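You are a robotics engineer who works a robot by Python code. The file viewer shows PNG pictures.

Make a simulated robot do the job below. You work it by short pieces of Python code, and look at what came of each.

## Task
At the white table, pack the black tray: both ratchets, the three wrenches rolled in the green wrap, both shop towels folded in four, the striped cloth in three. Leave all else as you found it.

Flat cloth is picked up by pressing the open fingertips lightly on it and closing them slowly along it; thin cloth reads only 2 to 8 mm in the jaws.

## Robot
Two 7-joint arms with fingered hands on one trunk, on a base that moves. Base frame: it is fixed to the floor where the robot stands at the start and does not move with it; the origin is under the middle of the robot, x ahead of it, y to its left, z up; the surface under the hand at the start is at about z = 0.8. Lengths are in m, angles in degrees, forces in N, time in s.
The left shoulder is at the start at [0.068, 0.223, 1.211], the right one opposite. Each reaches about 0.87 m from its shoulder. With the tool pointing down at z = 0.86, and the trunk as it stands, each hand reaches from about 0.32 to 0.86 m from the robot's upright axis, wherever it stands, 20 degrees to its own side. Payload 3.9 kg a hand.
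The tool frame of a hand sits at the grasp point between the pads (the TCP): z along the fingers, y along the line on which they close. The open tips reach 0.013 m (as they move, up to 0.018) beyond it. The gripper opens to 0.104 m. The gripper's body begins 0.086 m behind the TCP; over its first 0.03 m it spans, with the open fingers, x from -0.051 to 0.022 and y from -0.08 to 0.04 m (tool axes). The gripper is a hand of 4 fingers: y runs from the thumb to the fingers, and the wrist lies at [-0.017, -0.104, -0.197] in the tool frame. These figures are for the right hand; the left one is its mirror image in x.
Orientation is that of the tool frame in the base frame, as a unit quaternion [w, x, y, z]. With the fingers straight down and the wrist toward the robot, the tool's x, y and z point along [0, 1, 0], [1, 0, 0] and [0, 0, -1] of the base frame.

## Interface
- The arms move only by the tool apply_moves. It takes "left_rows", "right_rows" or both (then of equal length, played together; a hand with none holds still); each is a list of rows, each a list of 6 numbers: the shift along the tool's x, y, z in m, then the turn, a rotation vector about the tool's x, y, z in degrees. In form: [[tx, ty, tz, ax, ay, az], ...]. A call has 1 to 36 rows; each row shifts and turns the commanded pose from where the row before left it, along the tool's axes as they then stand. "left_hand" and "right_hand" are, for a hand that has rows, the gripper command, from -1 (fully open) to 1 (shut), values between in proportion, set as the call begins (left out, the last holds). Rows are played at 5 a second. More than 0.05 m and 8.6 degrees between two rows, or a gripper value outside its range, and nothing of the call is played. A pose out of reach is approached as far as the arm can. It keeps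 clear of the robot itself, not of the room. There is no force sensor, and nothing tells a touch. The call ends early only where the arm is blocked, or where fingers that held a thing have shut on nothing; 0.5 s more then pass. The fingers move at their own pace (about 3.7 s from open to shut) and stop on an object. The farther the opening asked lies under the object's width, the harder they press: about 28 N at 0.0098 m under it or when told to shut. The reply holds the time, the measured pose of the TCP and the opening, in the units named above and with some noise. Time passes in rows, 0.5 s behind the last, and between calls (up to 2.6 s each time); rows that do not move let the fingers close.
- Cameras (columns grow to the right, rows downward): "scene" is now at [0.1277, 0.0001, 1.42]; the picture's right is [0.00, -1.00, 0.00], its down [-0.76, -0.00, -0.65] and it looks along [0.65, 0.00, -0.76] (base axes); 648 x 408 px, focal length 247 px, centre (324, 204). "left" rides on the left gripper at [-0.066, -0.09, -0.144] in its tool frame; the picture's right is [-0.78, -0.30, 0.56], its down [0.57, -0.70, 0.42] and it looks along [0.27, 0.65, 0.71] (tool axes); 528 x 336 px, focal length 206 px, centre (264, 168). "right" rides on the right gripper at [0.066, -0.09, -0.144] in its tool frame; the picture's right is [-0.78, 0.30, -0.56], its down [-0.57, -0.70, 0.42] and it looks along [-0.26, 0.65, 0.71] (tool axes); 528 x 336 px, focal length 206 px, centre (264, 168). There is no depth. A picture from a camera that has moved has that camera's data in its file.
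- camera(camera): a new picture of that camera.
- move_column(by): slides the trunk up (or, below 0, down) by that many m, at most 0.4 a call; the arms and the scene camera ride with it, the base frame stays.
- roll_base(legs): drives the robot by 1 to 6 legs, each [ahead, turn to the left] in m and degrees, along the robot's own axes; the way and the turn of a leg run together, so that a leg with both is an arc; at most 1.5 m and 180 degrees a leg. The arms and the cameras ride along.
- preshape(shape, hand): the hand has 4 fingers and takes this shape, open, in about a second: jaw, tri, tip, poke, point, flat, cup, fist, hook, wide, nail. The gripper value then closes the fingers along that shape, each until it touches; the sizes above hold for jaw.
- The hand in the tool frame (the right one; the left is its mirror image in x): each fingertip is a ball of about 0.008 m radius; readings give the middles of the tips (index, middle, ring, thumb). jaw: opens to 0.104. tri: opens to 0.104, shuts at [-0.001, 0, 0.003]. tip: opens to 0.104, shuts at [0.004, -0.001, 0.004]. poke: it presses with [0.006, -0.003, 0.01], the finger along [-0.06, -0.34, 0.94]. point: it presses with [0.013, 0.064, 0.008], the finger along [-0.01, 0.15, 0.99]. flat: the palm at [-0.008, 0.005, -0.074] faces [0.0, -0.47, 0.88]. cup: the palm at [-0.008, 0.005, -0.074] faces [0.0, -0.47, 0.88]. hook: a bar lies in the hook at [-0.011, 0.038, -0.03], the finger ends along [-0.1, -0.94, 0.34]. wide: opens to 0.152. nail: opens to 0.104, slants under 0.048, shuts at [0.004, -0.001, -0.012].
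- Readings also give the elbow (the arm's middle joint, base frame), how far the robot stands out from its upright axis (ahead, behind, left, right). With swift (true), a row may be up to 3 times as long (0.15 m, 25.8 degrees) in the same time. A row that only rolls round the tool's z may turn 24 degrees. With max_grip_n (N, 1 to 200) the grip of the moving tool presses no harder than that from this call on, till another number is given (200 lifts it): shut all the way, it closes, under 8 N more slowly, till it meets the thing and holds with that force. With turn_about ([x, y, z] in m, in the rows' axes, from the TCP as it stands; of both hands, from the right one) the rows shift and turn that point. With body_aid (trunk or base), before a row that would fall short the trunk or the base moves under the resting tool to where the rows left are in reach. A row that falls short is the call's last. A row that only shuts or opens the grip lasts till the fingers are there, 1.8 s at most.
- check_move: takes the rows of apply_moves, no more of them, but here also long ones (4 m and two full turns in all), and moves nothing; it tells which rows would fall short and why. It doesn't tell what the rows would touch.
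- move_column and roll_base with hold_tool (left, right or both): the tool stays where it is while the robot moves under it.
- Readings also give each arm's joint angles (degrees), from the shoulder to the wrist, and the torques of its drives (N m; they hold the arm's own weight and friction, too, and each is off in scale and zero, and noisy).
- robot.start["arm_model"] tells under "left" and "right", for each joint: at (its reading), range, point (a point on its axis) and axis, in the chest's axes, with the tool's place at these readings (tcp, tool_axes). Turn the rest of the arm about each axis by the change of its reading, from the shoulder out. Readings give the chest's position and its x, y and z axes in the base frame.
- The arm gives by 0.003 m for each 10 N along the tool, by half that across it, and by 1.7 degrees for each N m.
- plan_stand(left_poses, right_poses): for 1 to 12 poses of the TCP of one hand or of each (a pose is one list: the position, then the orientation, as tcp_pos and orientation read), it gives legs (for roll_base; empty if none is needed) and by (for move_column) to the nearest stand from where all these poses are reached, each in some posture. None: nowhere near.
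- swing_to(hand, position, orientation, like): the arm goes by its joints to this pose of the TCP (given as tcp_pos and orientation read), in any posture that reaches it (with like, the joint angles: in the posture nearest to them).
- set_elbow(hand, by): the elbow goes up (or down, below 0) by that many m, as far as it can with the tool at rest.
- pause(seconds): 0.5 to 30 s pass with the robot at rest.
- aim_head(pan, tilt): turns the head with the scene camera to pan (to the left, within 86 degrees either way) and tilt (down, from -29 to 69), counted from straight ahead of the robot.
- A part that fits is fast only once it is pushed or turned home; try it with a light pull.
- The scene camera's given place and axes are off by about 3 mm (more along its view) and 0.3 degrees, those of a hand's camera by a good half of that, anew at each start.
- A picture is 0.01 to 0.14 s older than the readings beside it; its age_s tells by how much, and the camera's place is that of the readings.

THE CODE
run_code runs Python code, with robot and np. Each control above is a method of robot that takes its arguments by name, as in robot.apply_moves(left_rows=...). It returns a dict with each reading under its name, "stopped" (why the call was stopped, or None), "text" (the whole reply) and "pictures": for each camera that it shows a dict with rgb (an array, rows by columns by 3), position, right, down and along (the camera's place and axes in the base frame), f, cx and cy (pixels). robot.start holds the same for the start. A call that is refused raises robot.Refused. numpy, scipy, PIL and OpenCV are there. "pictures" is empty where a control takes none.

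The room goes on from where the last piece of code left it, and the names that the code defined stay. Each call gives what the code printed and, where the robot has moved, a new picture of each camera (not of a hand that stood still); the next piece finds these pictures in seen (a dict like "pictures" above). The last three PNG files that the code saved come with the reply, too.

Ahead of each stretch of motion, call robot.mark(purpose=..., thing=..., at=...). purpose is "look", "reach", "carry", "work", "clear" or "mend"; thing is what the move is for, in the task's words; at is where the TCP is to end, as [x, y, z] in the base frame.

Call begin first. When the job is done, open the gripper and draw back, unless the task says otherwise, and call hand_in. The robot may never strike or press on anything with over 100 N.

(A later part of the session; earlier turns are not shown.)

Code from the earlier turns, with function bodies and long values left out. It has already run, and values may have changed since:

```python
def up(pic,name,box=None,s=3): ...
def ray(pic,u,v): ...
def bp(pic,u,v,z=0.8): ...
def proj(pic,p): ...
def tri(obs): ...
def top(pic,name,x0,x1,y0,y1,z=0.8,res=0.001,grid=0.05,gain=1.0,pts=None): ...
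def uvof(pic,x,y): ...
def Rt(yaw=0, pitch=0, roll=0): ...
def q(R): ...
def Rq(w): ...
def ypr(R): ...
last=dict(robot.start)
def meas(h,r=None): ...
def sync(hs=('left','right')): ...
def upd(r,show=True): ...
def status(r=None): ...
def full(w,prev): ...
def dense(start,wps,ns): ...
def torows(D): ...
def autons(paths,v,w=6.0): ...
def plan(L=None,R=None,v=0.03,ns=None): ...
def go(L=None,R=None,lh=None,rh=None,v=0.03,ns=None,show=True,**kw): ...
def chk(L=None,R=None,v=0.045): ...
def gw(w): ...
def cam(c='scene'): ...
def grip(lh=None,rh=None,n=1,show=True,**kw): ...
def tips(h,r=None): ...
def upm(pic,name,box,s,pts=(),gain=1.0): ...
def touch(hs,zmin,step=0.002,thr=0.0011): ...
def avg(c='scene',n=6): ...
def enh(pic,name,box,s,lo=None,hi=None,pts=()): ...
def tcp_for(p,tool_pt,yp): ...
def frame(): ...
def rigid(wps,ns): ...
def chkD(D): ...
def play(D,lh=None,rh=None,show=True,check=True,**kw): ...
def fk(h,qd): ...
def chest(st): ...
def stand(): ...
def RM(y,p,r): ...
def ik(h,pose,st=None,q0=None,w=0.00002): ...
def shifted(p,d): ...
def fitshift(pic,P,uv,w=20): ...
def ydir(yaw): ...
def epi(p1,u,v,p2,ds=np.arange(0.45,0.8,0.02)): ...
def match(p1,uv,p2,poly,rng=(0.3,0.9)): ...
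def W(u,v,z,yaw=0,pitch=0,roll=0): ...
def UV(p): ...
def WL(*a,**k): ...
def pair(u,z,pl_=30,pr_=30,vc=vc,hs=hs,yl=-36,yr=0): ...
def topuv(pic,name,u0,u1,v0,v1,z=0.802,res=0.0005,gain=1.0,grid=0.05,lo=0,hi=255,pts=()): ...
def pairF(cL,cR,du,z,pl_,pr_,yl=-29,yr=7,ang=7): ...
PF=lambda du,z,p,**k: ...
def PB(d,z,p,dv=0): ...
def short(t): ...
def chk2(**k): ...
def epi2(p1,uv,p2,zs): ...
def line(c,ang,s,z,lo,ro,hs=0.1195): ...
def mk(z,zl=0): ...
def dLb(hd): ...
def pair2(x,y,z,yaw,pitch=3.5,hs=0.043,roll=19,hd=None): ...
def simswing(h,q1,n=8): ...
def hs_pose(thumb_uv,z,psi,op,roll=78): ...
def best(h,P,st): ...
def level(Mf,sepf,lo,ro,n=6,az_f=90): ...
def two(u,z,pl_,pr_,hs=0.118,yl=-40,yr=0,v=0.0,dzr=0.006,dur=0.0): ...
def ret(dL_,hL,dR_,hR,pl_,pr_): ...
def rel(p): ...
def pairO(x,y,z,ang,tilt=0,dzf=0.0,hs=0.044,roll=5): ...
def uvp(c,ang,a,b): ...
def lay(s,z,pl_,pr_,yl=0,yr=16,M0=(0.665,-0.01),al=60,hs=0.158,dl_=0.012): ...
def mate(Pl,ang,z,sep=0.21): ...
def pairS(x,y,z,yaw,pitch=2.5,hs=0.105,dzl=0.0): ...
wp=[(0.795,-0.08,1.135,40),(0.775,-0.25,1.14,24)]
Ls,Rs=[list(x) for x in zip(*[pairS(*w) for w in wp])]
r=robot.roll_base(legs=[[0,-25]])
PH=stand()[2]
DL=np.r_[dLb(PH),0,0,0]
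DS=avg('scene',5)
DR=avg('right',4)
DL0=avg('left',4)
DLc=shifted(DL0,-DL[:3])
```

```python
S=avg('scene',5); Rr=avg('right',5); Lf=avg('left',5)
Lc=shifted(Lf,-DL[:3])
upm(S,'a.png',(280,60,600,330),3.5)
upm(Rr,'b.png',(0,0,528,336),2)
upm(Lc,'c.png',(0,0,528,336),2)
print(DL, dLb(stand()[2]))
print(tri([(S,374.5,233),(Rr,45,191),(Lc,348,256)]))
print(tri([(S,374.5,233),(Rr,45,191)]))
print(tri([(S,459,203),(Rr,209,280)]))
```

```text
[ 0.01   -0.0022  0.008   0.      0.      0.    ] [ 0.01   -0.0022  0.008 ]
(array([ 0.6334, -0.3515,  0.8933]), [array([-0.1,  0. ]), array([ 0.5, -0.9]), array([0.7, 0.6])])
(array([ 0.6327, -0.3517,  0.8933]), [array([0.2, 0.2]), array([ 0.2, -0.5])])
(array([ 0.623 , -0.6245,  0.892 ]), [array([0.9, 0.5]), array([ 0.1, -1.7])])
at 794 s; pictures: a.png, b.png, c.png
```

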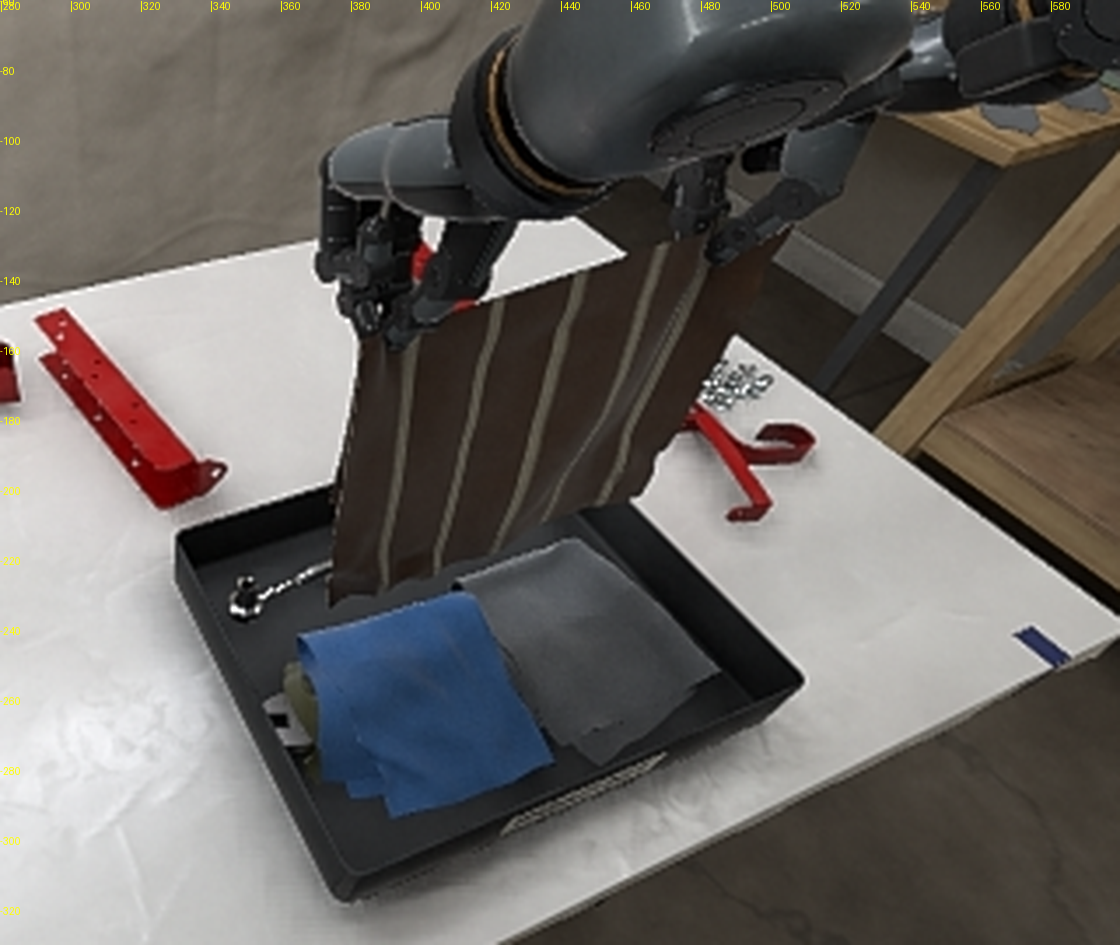

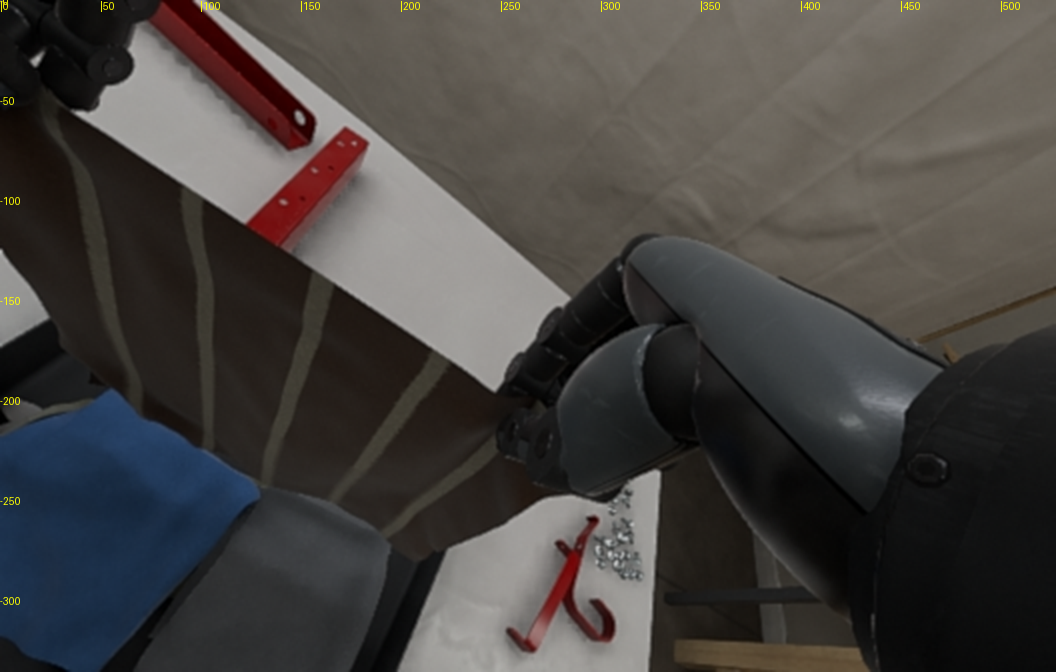

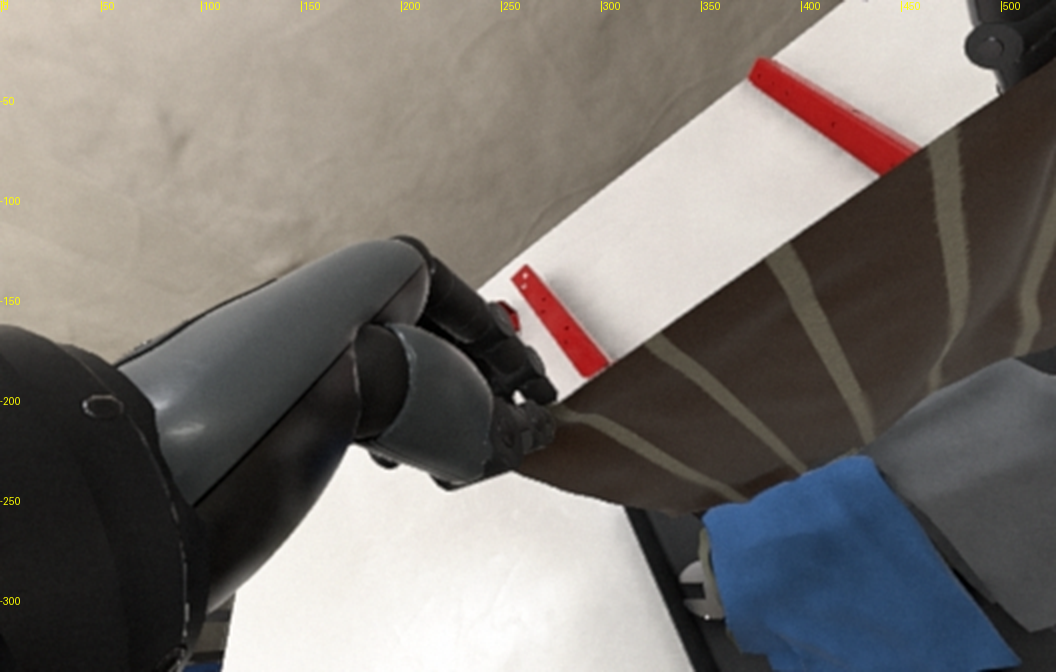

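```python
wp=[(0.634,-0.447,1.085,-1.5,2.5),(0.665,-0.452,1.035,-1.5,2.5),(0.705,-0.462,0.985,-1.5,2.5),(0.745,-0.472,0.938,-1.5,2.5),(0.705,-0.472,0.895,-1.5,6),(0.66,-0.472,0.858,-1.5,10),(0.635,-0.472,0.848,-1.5,10)]
Ls,Rs=[list(x) for x in zip(*[pairS(*w) for w in wp])]
print(chk2(L=Ls,R=Rs))
```

```text
every row is in reach
at 794 s; pictures: scene
```

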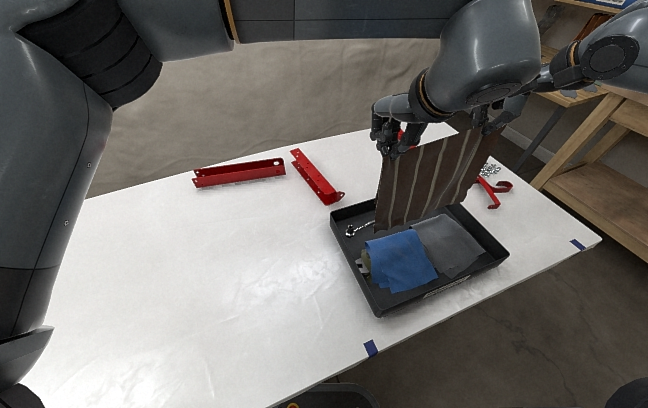

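```python
robot.mark(purpose="work",thing="striped cloth: lay it in three in the tray",at=[0.745,-0.472,0.938])
go(L=Ls[:2],R=Rs[:2],v=0.012)
S=avg('scene',4); Rr=avg('right',3); Lf=avg('left',3)
upm(S,'a.png',(300,120,540,330),4.5)
upm(Rr,'b.png',(0,0,528,336),2)
upm(Lf,'c.png',(0,0,528,336),2)
```

```text
left pos [ 0.6774 -0.3506  1.0428] ypr [-1.5  2.1 -0.1] err mm [-0.3 -1.4 -0.2] w 0.0003 tri q [109, 24, -88, 84, -107, 88, -75]
right pos [ 0.6622 -0.5562  1.0347] ypr [-1.2  2.4  0.1] err mm [-0.1  0.8 -0.3] w 0.0 tri q [101, 96, -110, 118, 87, -33, 23]
t 796.2 base [0.2424, -0.0412, -23.7] chest z 1.2093
at 797 s; pictures: scene, right, left, a.png, b.png, c.png
```

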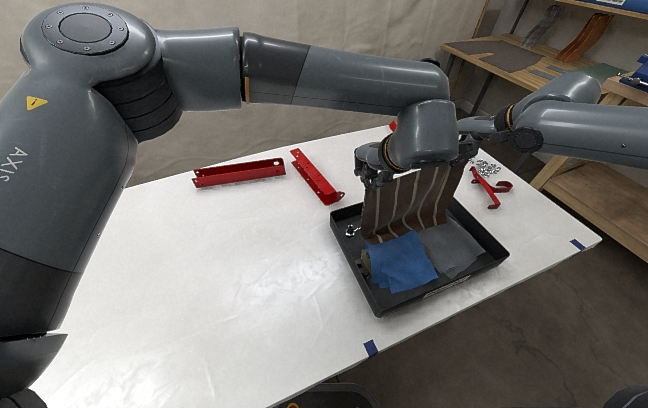

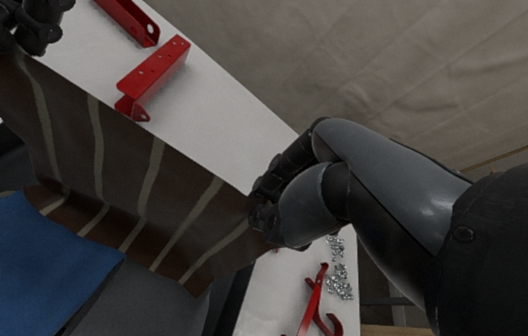

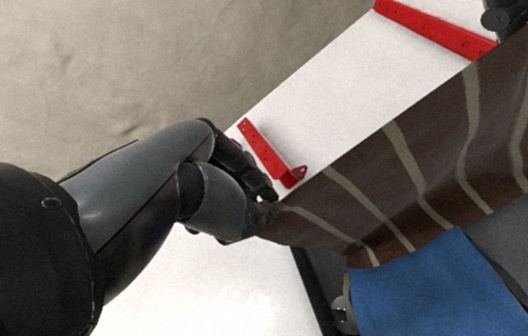

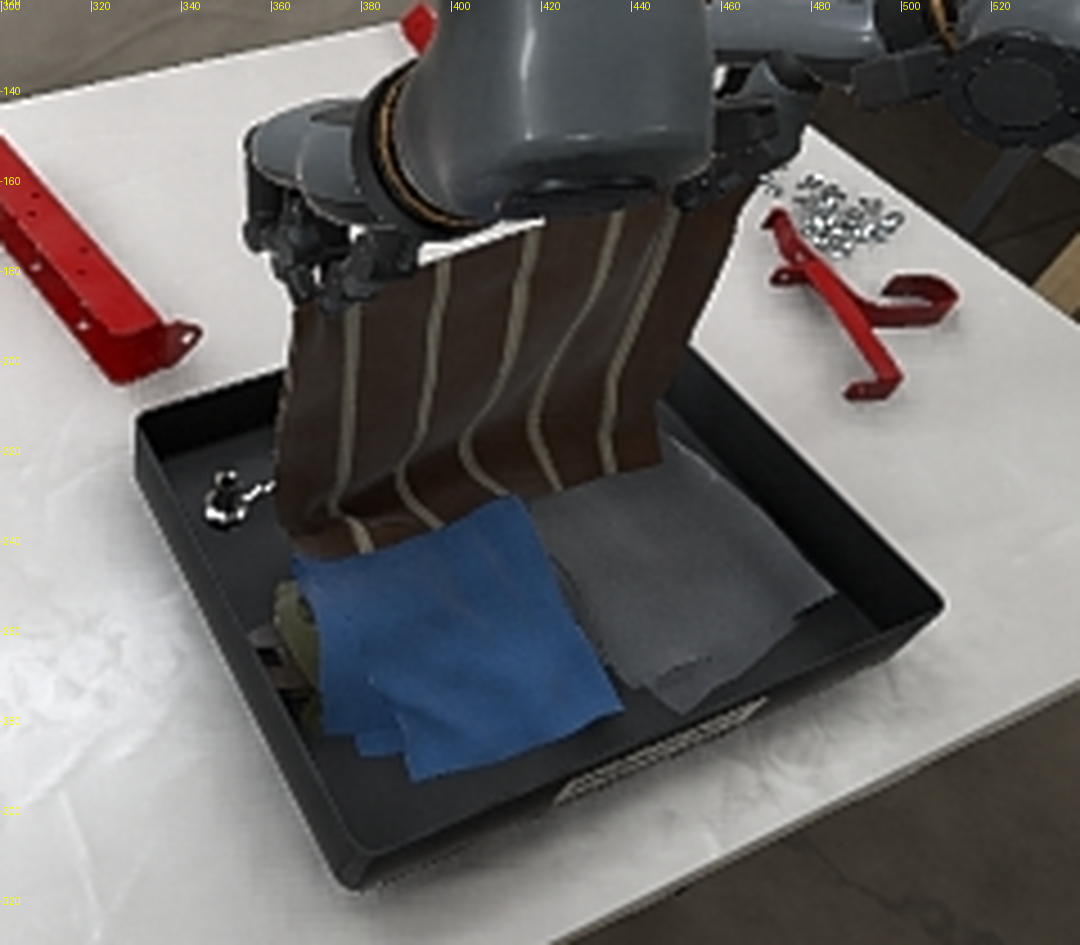

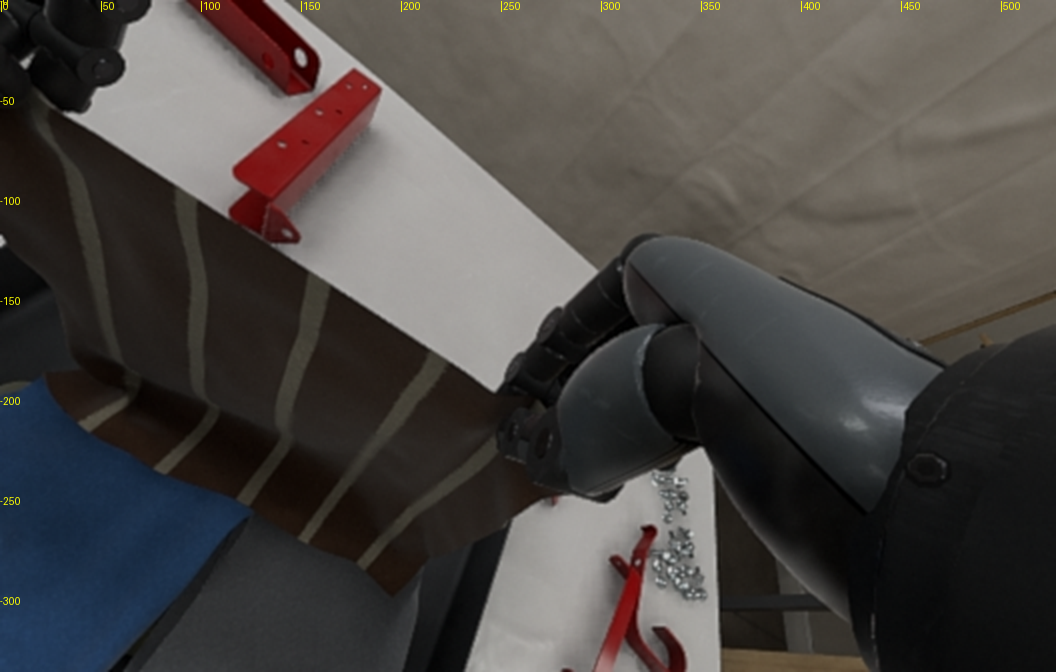

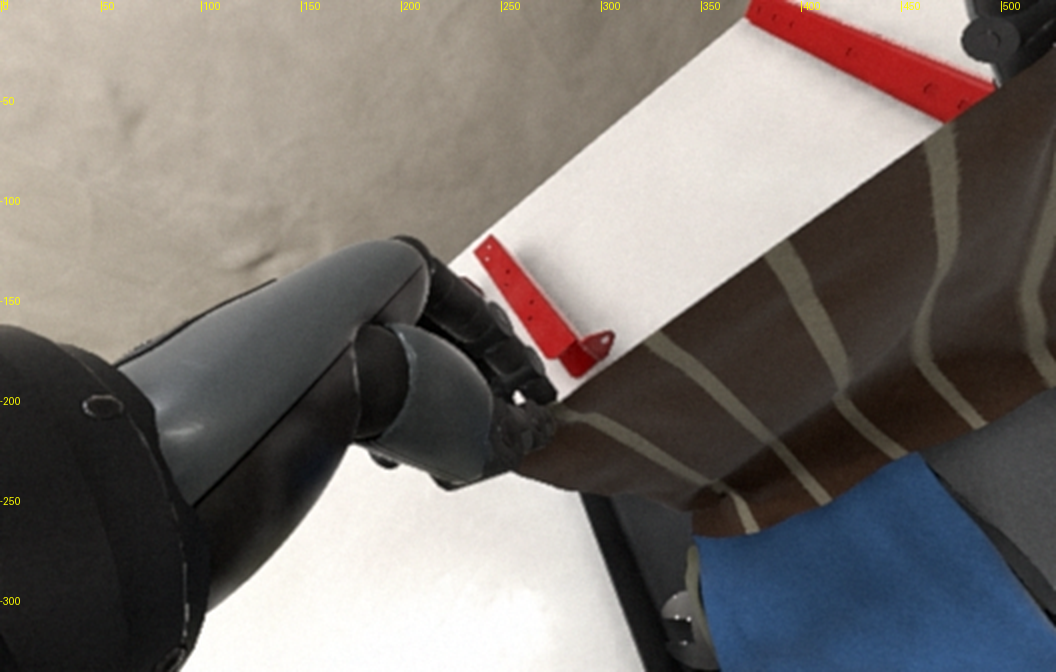

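```python
Lc=shifted(Lf,-DL[:3])
print('Lcorner',tri([(S,365.5,243),(Rr,24,186),(Lc,346,267)]))
print('Rcorner',tri([(S,446.7,222.5),(Rr,198,297)]))
for o in [[(S,381.5,242),(Rr,42,214.5),(Lc,375.5,266)],[(S,397,236.5),(Rr,80,236),(Lc,412,251)],[(S,411.5,229.5),(Rr,121,251),(Lc,450,228)],[(S,424,228),(Rr,152,270),(Lc,490,213)],[(S,435.5,224.5),(Rr,181,284)]]:
    print(tri(o))
print('bend',tri([(S,373,233),(Rr,67,194),(Lc,358,243)]))
```

```text
Lcorner (array([ 0.6462, -0.343 ,  0.8303]), [array([0.3, 0.3]), array([-0.7,  0.4]), array([-1. , -1.2])])
Rcorner (array([ 0.6156, -0.6029,  0.8235]), [array([-0.2, -0.1]), array([0. , 0.5])])
(array([ 0.6275, -0.3814,  0.8376]), [array([0.3, 0.4]), array([-0.4, -1.1]), array([ 0.2, -0.7])])
(array([ 0.6232, -0.429 ,  0.8414]), [array([0.6, 0.5]), array([ 0.3, -1. ]), array([-0.8, -0.5])])
(array([ 0.6254, -0.4781,  0.8452]), [array([0.6, 0.2]), array([ 0.6, -0.1]), array([-1.9,  0.1])])
(array([ 0.6226, -0.5248,  0.8298]), [array([0.5, 0.1]), array([ 0.3, -0. ]), array([-1.8,  0.1])])
(array([ 0.6238, -0.5716,  0.8191]), [array([0.3, 0.1]), array([ 0. , -0.7])])
bend (array([ 0.6638, -0.3788,  0.8305]), [array([0.7, 1. ]), array([ 0.6, -3.3]), array([ 1. , -0.2])])
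at 797 s; pictures: none, as the robot has not moved
```

```python
wp=[(0.705,-0.461,0.987,-1.5,2.5),(0.743,-0.468,0.940,-1.5,2.5)]
Ls,Rs=[list(x) for x in zip(*[pairS(*w) for w in wp])]
go(L=Ls,R=Rs,v=0.012)
S=avg('scene',4); Rr=avg('right',3); Lf=avg('left',3)
upm(S,'a.png',(300,120,540,330),4.5)
upm(Rr,'b.png',(0,0,528,336),2,gain=1.3)
upm(Lf,'c.png',(0,0,528,336),2,gain=1.3)
```

```text
left pos [ 0.7547 -0.3664  0.9479] ypr [-1.5  2.2 -0.1] err mm [-1.  -1.2 -0.1] w 0.0003 tri q [99, 18, -94, 69, -114, 76, -80]
right pos [ 0.7403 -0.5717  0.9397] ypr [-1.1  2.4  0.2] err mm [ 0.   1.3 -0.3] w 0.0 tri q [92, 75, -114, 98, 84, -20, 26]
t 799.6 base [0.2424, -0.0412, -23.7] chest z 1.2092
at 800 s; pictures: scene, right, left, a.png, b.png, c.png
```

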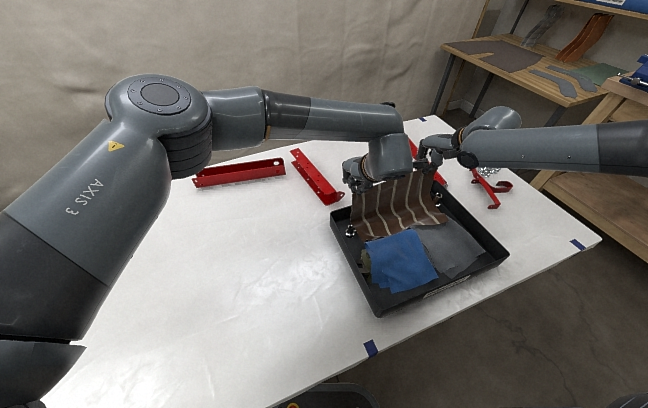

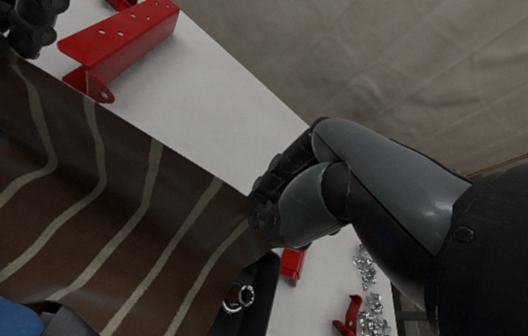

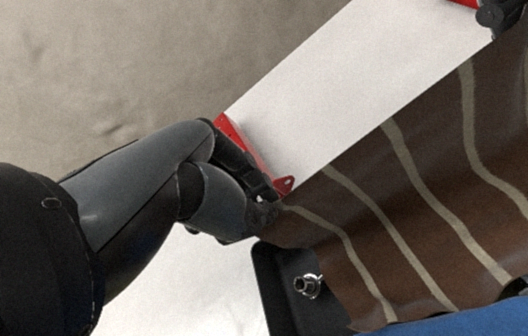

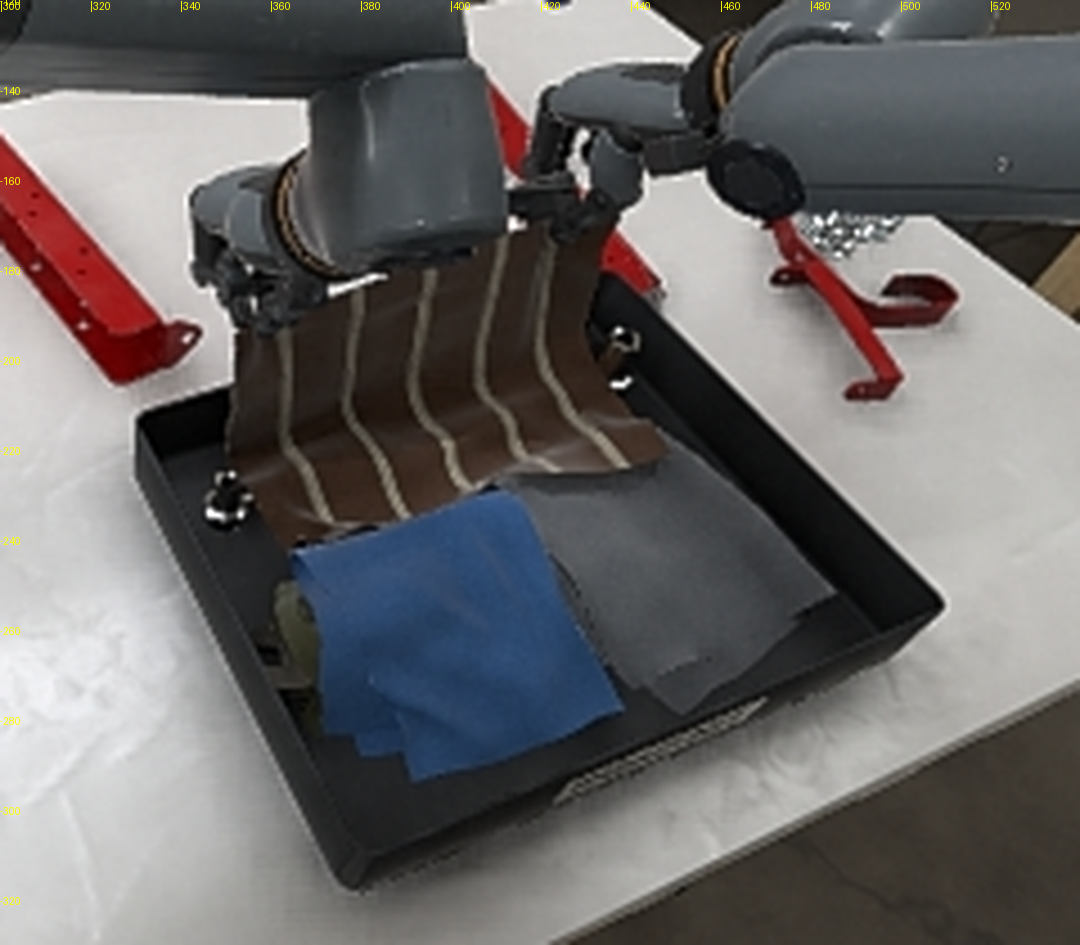

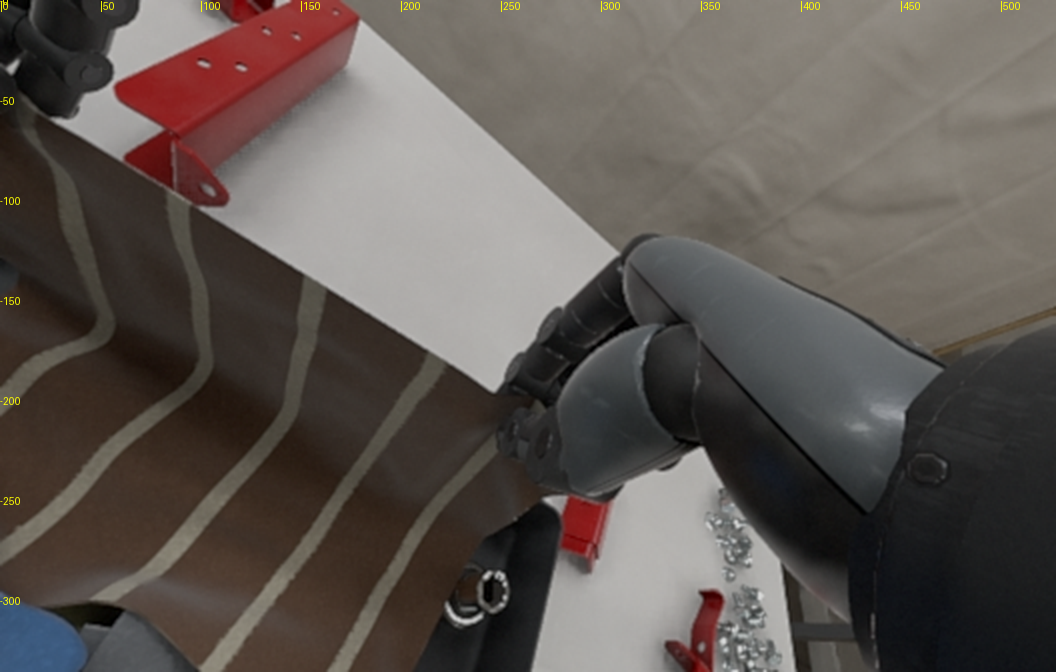

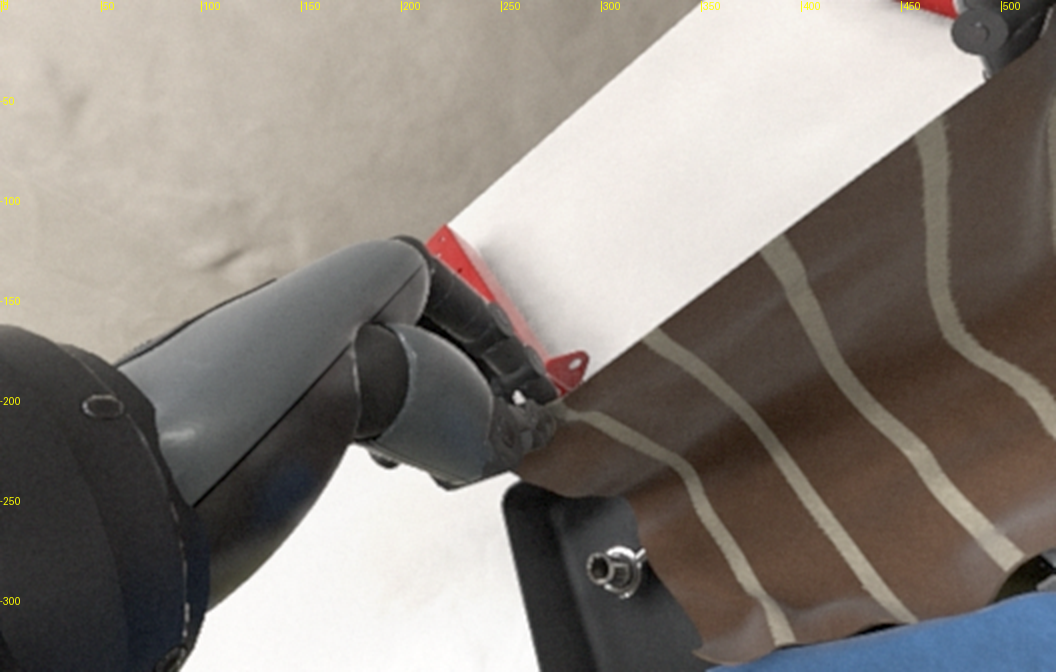

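```python
Lc=shifted(Lf,-DL[:3])
print('Lcorner',tri([(S,365,240.5),(Lc,347,327)]))
print('stripe1 end',tri([(S,374,235),(Lc,392,321)]))
print('stripe2 end',tri([(S,389.5,234.5),(Lc,453,311)]))
print('stripe3 end',tri([(S,403,228),(Lc,507,282),(Rr,52,299)]))
print('Rcorner',bp(S,448,221.5,0.825))
print('bend1',tri([(S,364,218),(Lc,341,232),(Rr,52,165)]))
print('bend2',tri([(S,377.5,211),(Lc,377,212),(Rr,100,187)]))
print('bend3',tri([(S,392.5,209),(Lc,425,195),(Rr,144,207)]))
print('bend4',tri([(S,407,205),(Lc,472,160)]))
top(S,'a.png',0.44,0.82,-0.70,-0.25,z=0.825,res=0.0005,gain=1.3)
```

```text
Lcorner (array([ 0.6574, -0.3481,  0.8246]), [array([0.2, 0.1]), array([-0.5, -0.4])])
stripe1 end (array([ 0.6547, -0.3841,  0.8279]), [array([2.9, 1.4]), array([-10.9,  -6.3])])
stripe2 end (array([ 0.6441, -0.4304,  0.82  ]), [array([2.7, 0.8]), array([-12.2,  -4.7])])
stripe3 end (array([ 0.6444, -0.4751,  0.8276]), [array([2.6, 0.5]), array([-9.8, -0.6]), array([ 1.9, -4.1])])
Rcorner [ 0.6158 -0.608   0.825 ]
bend1 (array([ 0.7375, -0.3909,  0.8127]), [array([-0.3, -0.4]), array([1.6, 2.4]), array([ 1.9, -1.2])])
bend2 (array([ 0.7367, -0.439 ,  0.8209]), [array([0.2, 0.2]), array([ 0.1, -0. ]), array([ 0.3, -0.9])])
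bend3 (array([ 0.7315, -0.488 ,  0.8188]), [array([-0.7, -1. ]), array([-3.2, -2.9]), array([-3.7,  6.6])])
bend4 (array([ 0.7404, -0.5572,  0.7923]), [array([-0.9, -0.3]), array([3.9, 0.1])])
at 800 s; pictures: a.png
```

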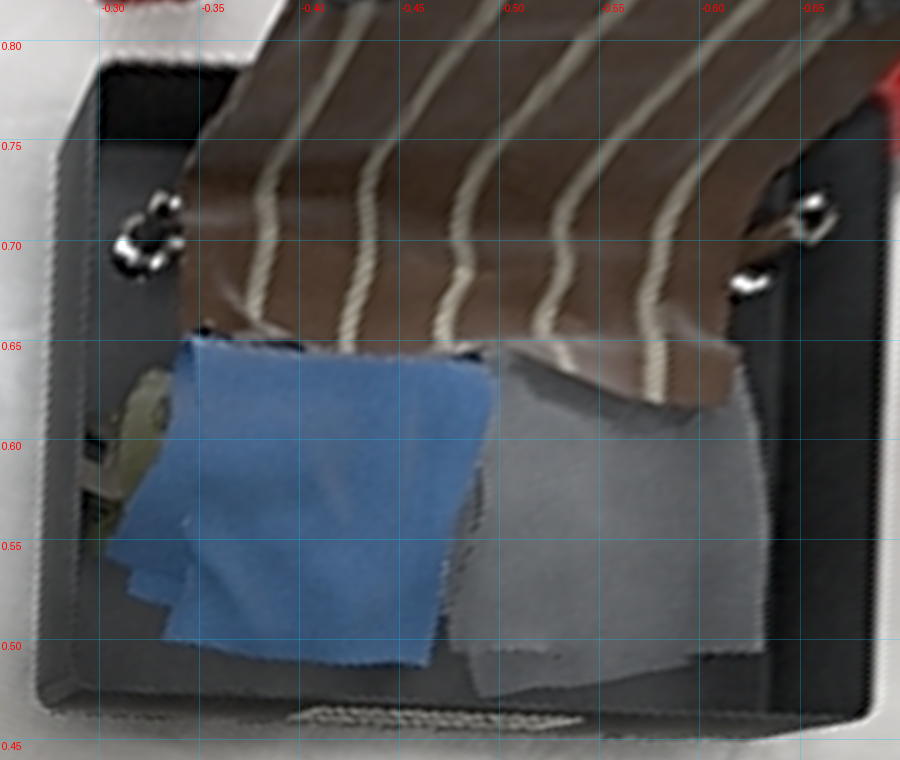

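```python
wp=[(0.702,-0.471,0.897,-1.5,6,0.105,0.002),(0.66,-0.473,0.860,-1.5,10,0.105,0.006)]
Ls,Rs=[list(x) for x in zip(*[pairS(*w) for w in wp])]
robot.mark(purpose="work",thing="striped cloth: fold it in three in the tray",at=[0.63,-0.473,0.845])
go(L=Ls,R=Rs,v=0.012)
S=avg('scene',4); Rr=avg('right',3); Lf=avg('left',3)
upm(S,'a.png',(300,120,540,330),4.5)
upm(Rr,'b.png',(0,0,528,336),2,gain=1.3)
upm(Lf,'c.png',(0,0,528,336),2,gain=1.3)
```

```text
left pos [ 0.6712 -0.3716  0.8737] ypr [-1.3  9.8 -0.5] err mm [-1.5 -1.4 -0.3] w 0.0003 tri q [97, 5, -100, 72, -123, 82, -61]
right pos [ 0.6574 -0.5763  0.8601] ypr [-1.2 10.  -0.1] err mm [0.1 1.7 0.1] w 0.0 tri q [50, 86, -86, 104, 27, -8, 62]
t 802.5 base [0.2424, -0.0412, -23.7] chest z 1.2092
at 802 s; pictures: scene, right, left, a.png, b.png, c.png
```

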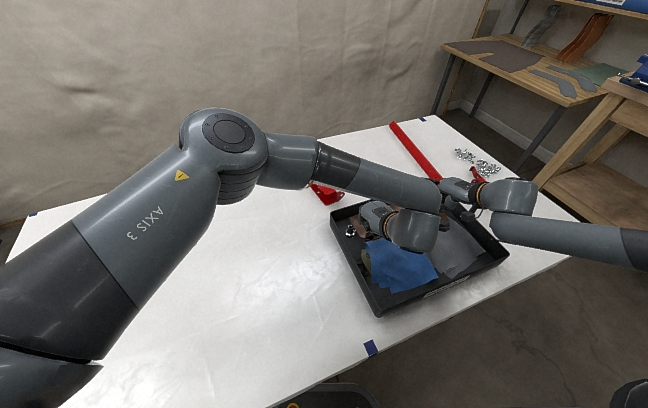

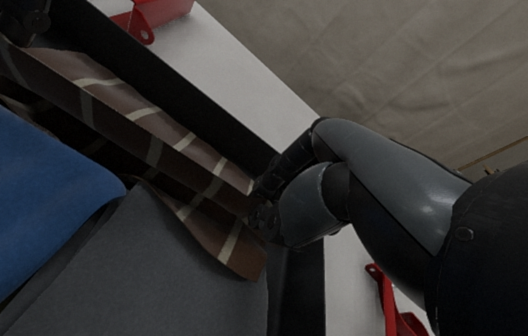

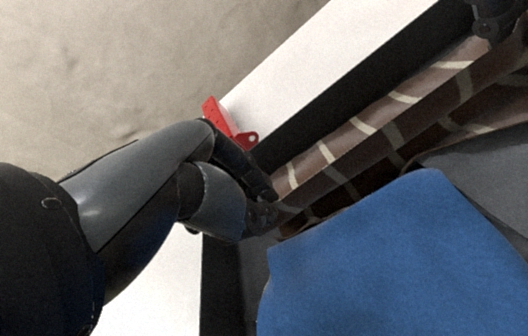

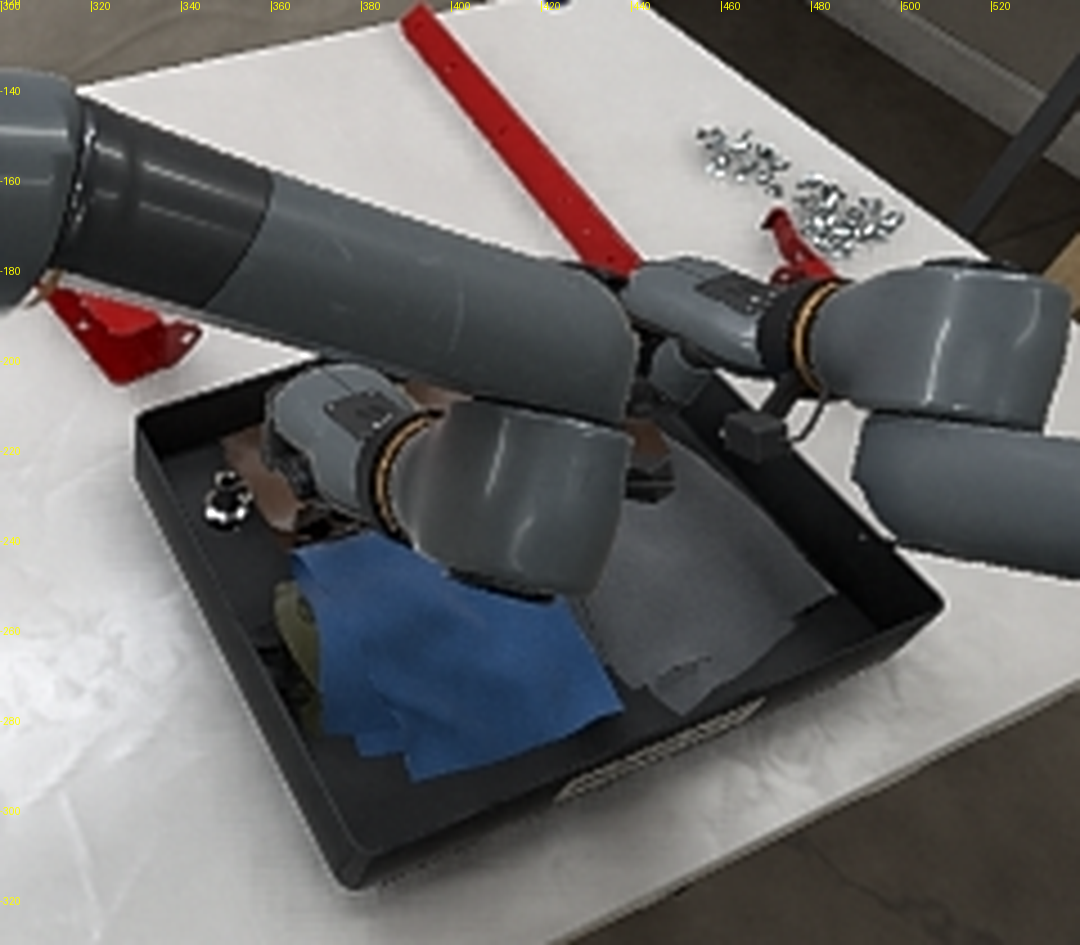

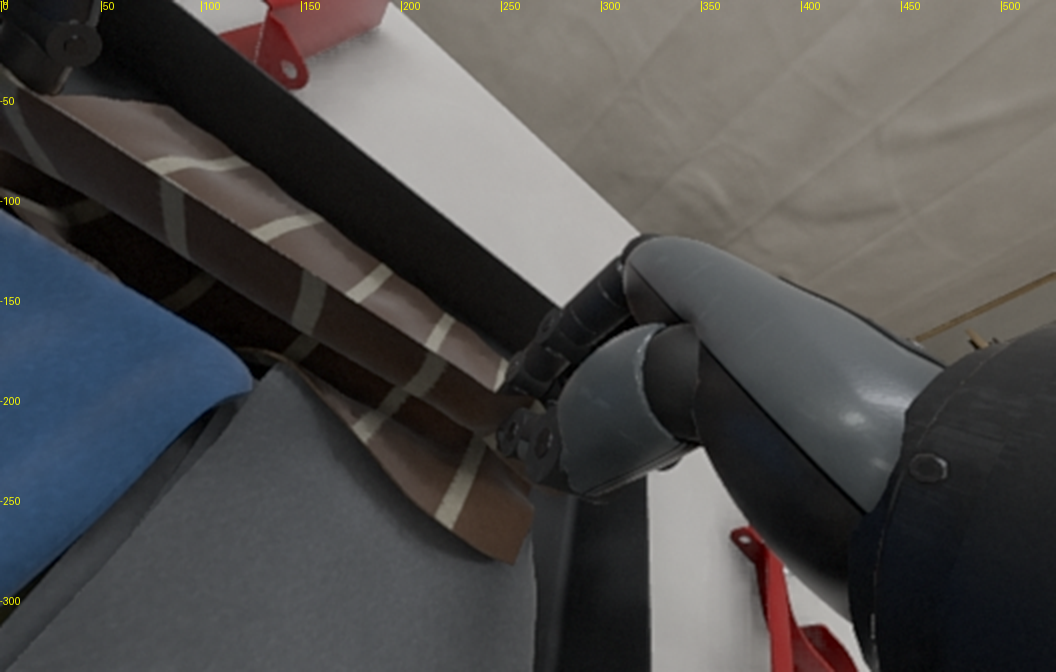

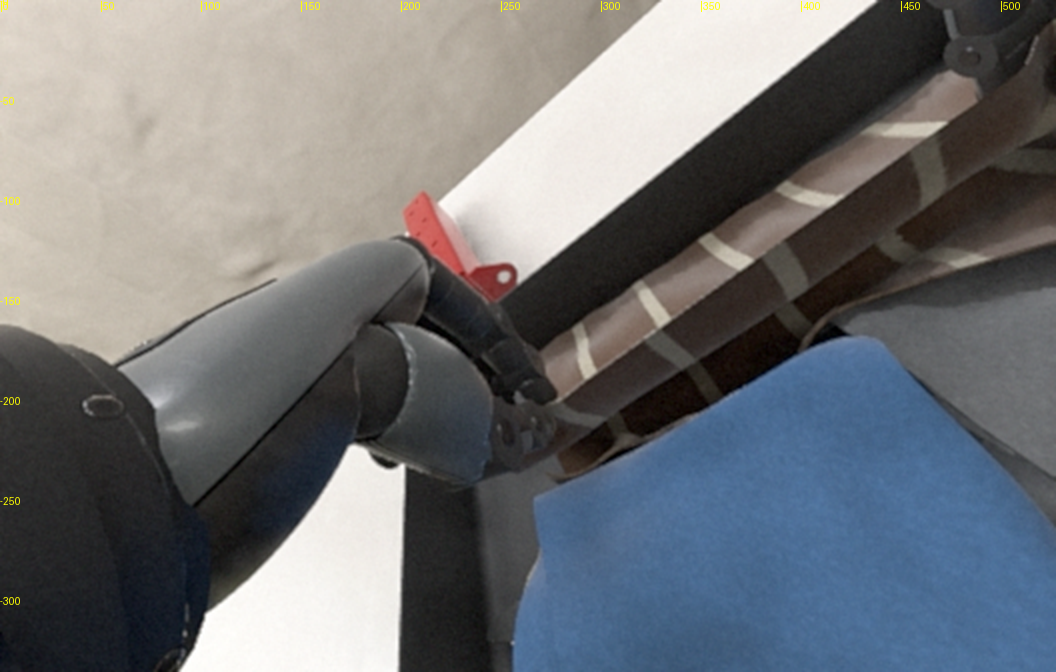

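```python
Lc=shifted(Lf,-DL[:3])
for o in [[(Lc,289,162),(Rr,122,81)],[(Lc,318,141),(Rr,158,108)],[(Lc,351,118),(Rr,192,132)],[(Lc,388,92),(Rr,224,157)]]:
    print(tri(o))
print(tri([(S,349,217.5),(Rr,85,52)]))
print(last['left_elbow'],last['right_elbow'])
print(tips('left'),tips('right'))
```

```text
(array([ 0.7553, -0.3949,  0.809 ]), [array([1.2, 1.6]), array([ 1.5, -2. ])])
(array([ 0.7495, -0.4412,  0.8125]), [array([1.7, 2.1]), array([ 1.7, -2.5])])
(array([ 0.7441, -0.4865,  0.8161]), [array([1.6, 1.9]), array([ 1.4, -2.1])])
(array([ 0.7435, -0.5337,  0.814 ]), [array([2.3, 2.5]), array([ 1.7, -2.6])])
(array([ 0.7587, -0.3512,  0.8073]), [array([0. , 0.3]), array([ 0.8, -0.4])])
[0.6281, -0.0759, 1.234] [0.2191, -0.567, 1.2121]
[[ 0.6806 -0.3799  0.8711]
 [ 0.6769 -0.361   0.872 ]
 [ 0.6563 -0.3408  0.9358]
 [ 0.6676 -0.3717  0.8723]] [[ 0.6642 -0.5695  0.8569]
 [ 0.661  -0.5881  0.8589]
 [ 0.6413 -0.6055  0.9219]
 [ 0.6507 -0.5767  0.8588]]
at 802 s; pictures: none, as the robot has not moved
```

```python
L1,R1=pairS(0.637,-0.473,0.843,-2.2,10,0.105,0.008)
go(L=[L1],R=[R1],v=0.010)
robot.mark(purpose="clear",thing="striped cloth",at=[0.62,-0.473,0.845])
L2,R2=pairS(0.620,-0.473,0.845,-2.2,10,0.105,0.008)
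go(L=[L2],R=[R2],lh=gw(0.024),rh=gw(0.024),ns=[6])
S=avg('scene',4); Rr=avg('right',3); Lf=avg('left',3)
upm(S,'a.png',(300,120,540,330),4.5)
upm(Rr,'b.png',(0,0,528,336),2,gain=1.3)
upm(Lf,'c.png',(0,0,528,336),2,gain=1.3)
```

```text
left pos [ 0.6499 -0.3712  0.859 ] ypr [-2.5 10.  -0.2] err mm [-1.1 -0.9  0. ] w 0.0003 tri q [97, 2, -101, 73, -124, 82, -59]
right pos [ 0.6326 -0.5764  0.8427] ypr [-2.   9.9  0.2] err mm [-0.4  1.5 -0.3] w 0.0 tri q [38, 87, -77, 105, 20, -8, 65]
t 803.4 base [0.2424, -0.0412, -23.7] chest z 1.2092
left pos [ 0.6336 -0.3696  0.8614] ypr [-2.5  9.9  0.1] err mm [-0.4  0.7  0.4] w 0.0244 tri q [97, 2, -101, 74, -123, 84, -57]
right pos [ 0.6156 -0.5786  0.8447] ypr [-2.1  9.8  0.1] err mm [-0.4 -0.7 -0.3] w 0.0252 tri q [34, 89, -73, 107, 17, -7, 66]
t 805.9 base [0.2424, -0.0412, -23.7] chest z 1.2092
at 806 s; pictures: scene, right, left, a.png, b.png, c.png
```

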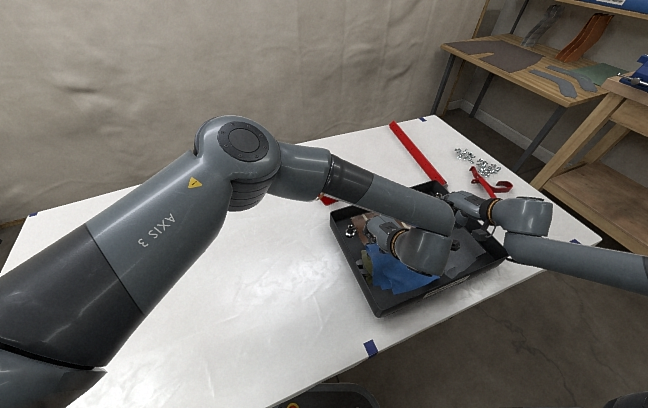

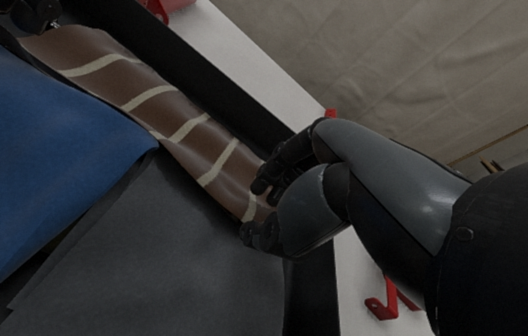

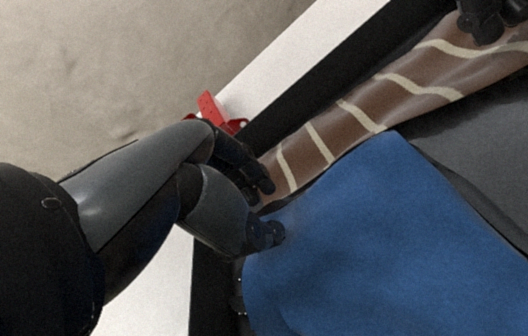

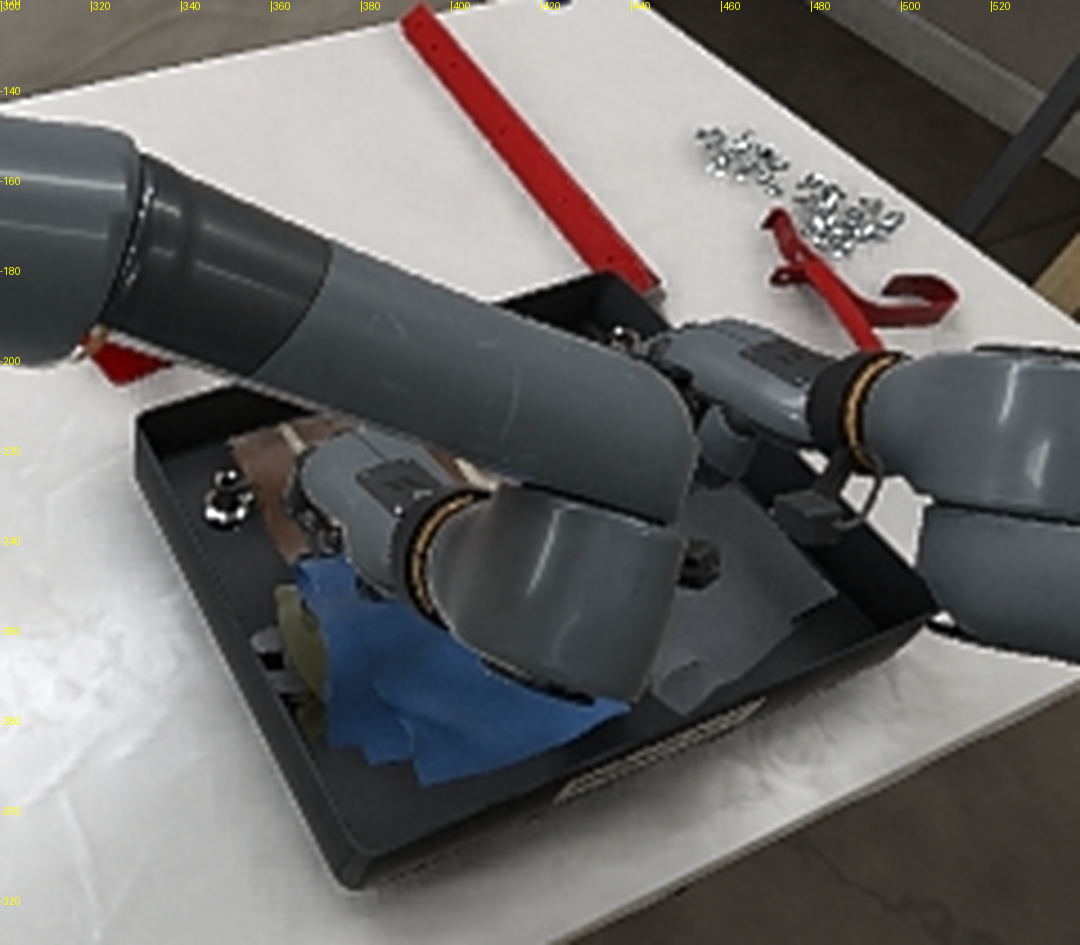

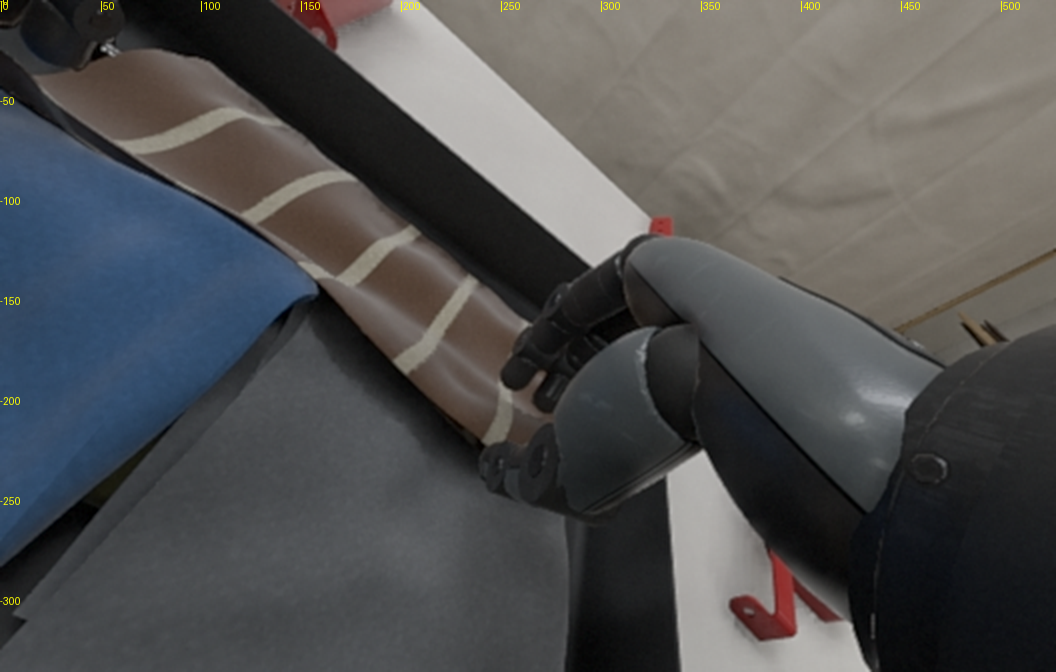

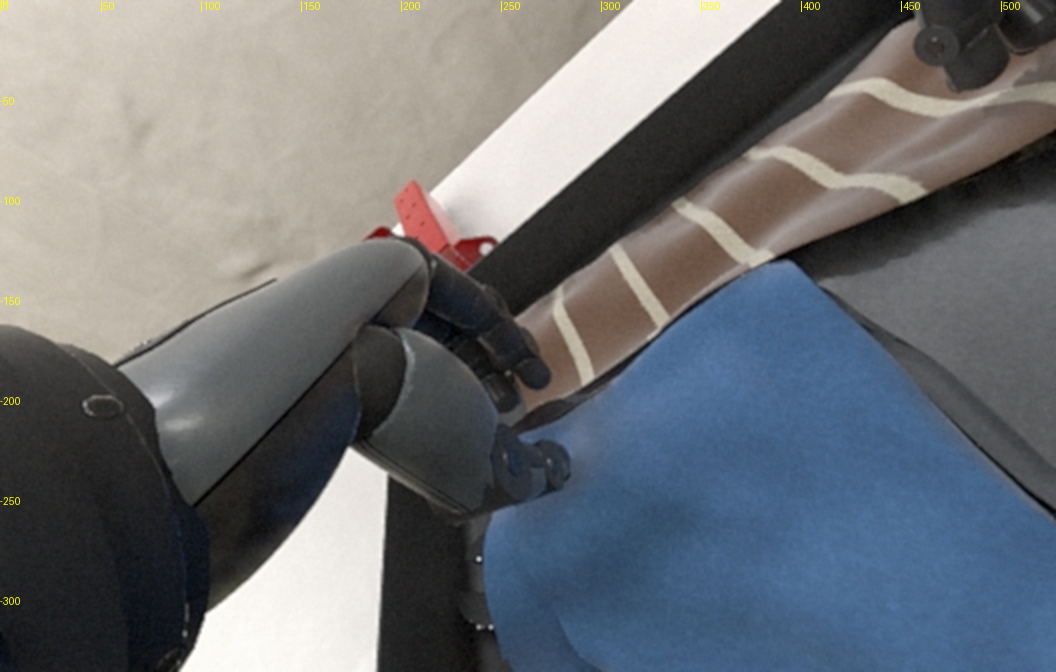

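```python
wp=[(0.620,-0.473,0.875,-2.2,10,0.105,0.008),(0.60,-0.468,0.94,-2,6,0.11,0.004),(0.565,-0.46,1.02,-1.5,2,0.125,0.0)]
Ls,Rs=[list(x) for x in zip(*[pairS(*w) for w in wp])]
robot.mark(purpose="clear",thing="striped cloth",at=[0.565,-0.46,1.02])
go(L=Ls,R=Rs,v=0.02)
S=avg('scene',4); Rr=avg('right',4); Lf=avg('left',4)
Lc=shifted(Lf,-DL[:3])
upm(S,'a.png',(300,120,540,330),4.5)
top(Rr,'b.png',0.44,0.82,-0.70,-0.25,z=0.825,res=0.0005,gain=1.4)
top(Lc,'c.png',0.44,0.82,-0.70,-0.25,z=0.825,res=0.0005,gain=1.2)
```

```text
left pos [ 0.5784 -0.3361  1.0286] ypr [-1.5  2.1  0. ] err mm [0.2 1.1 0.6] w 0.0244 tri q [109, 18, -84, 93, -106, 96, -61]
right pos [ 0.5613 -0.585   1.0195] ypr [-1.5  2.2  0.3] err mm [-0.4 -0.  -0.5] w 0.0252 tri q [79, 115, -91, 128, 94, -32, 8]
t 809.1 base [0.2424, -0.0412, -23.7] chest z 1.2097
at 809 s; pictures: scene, right, left, a.png, b.png, c.png
```

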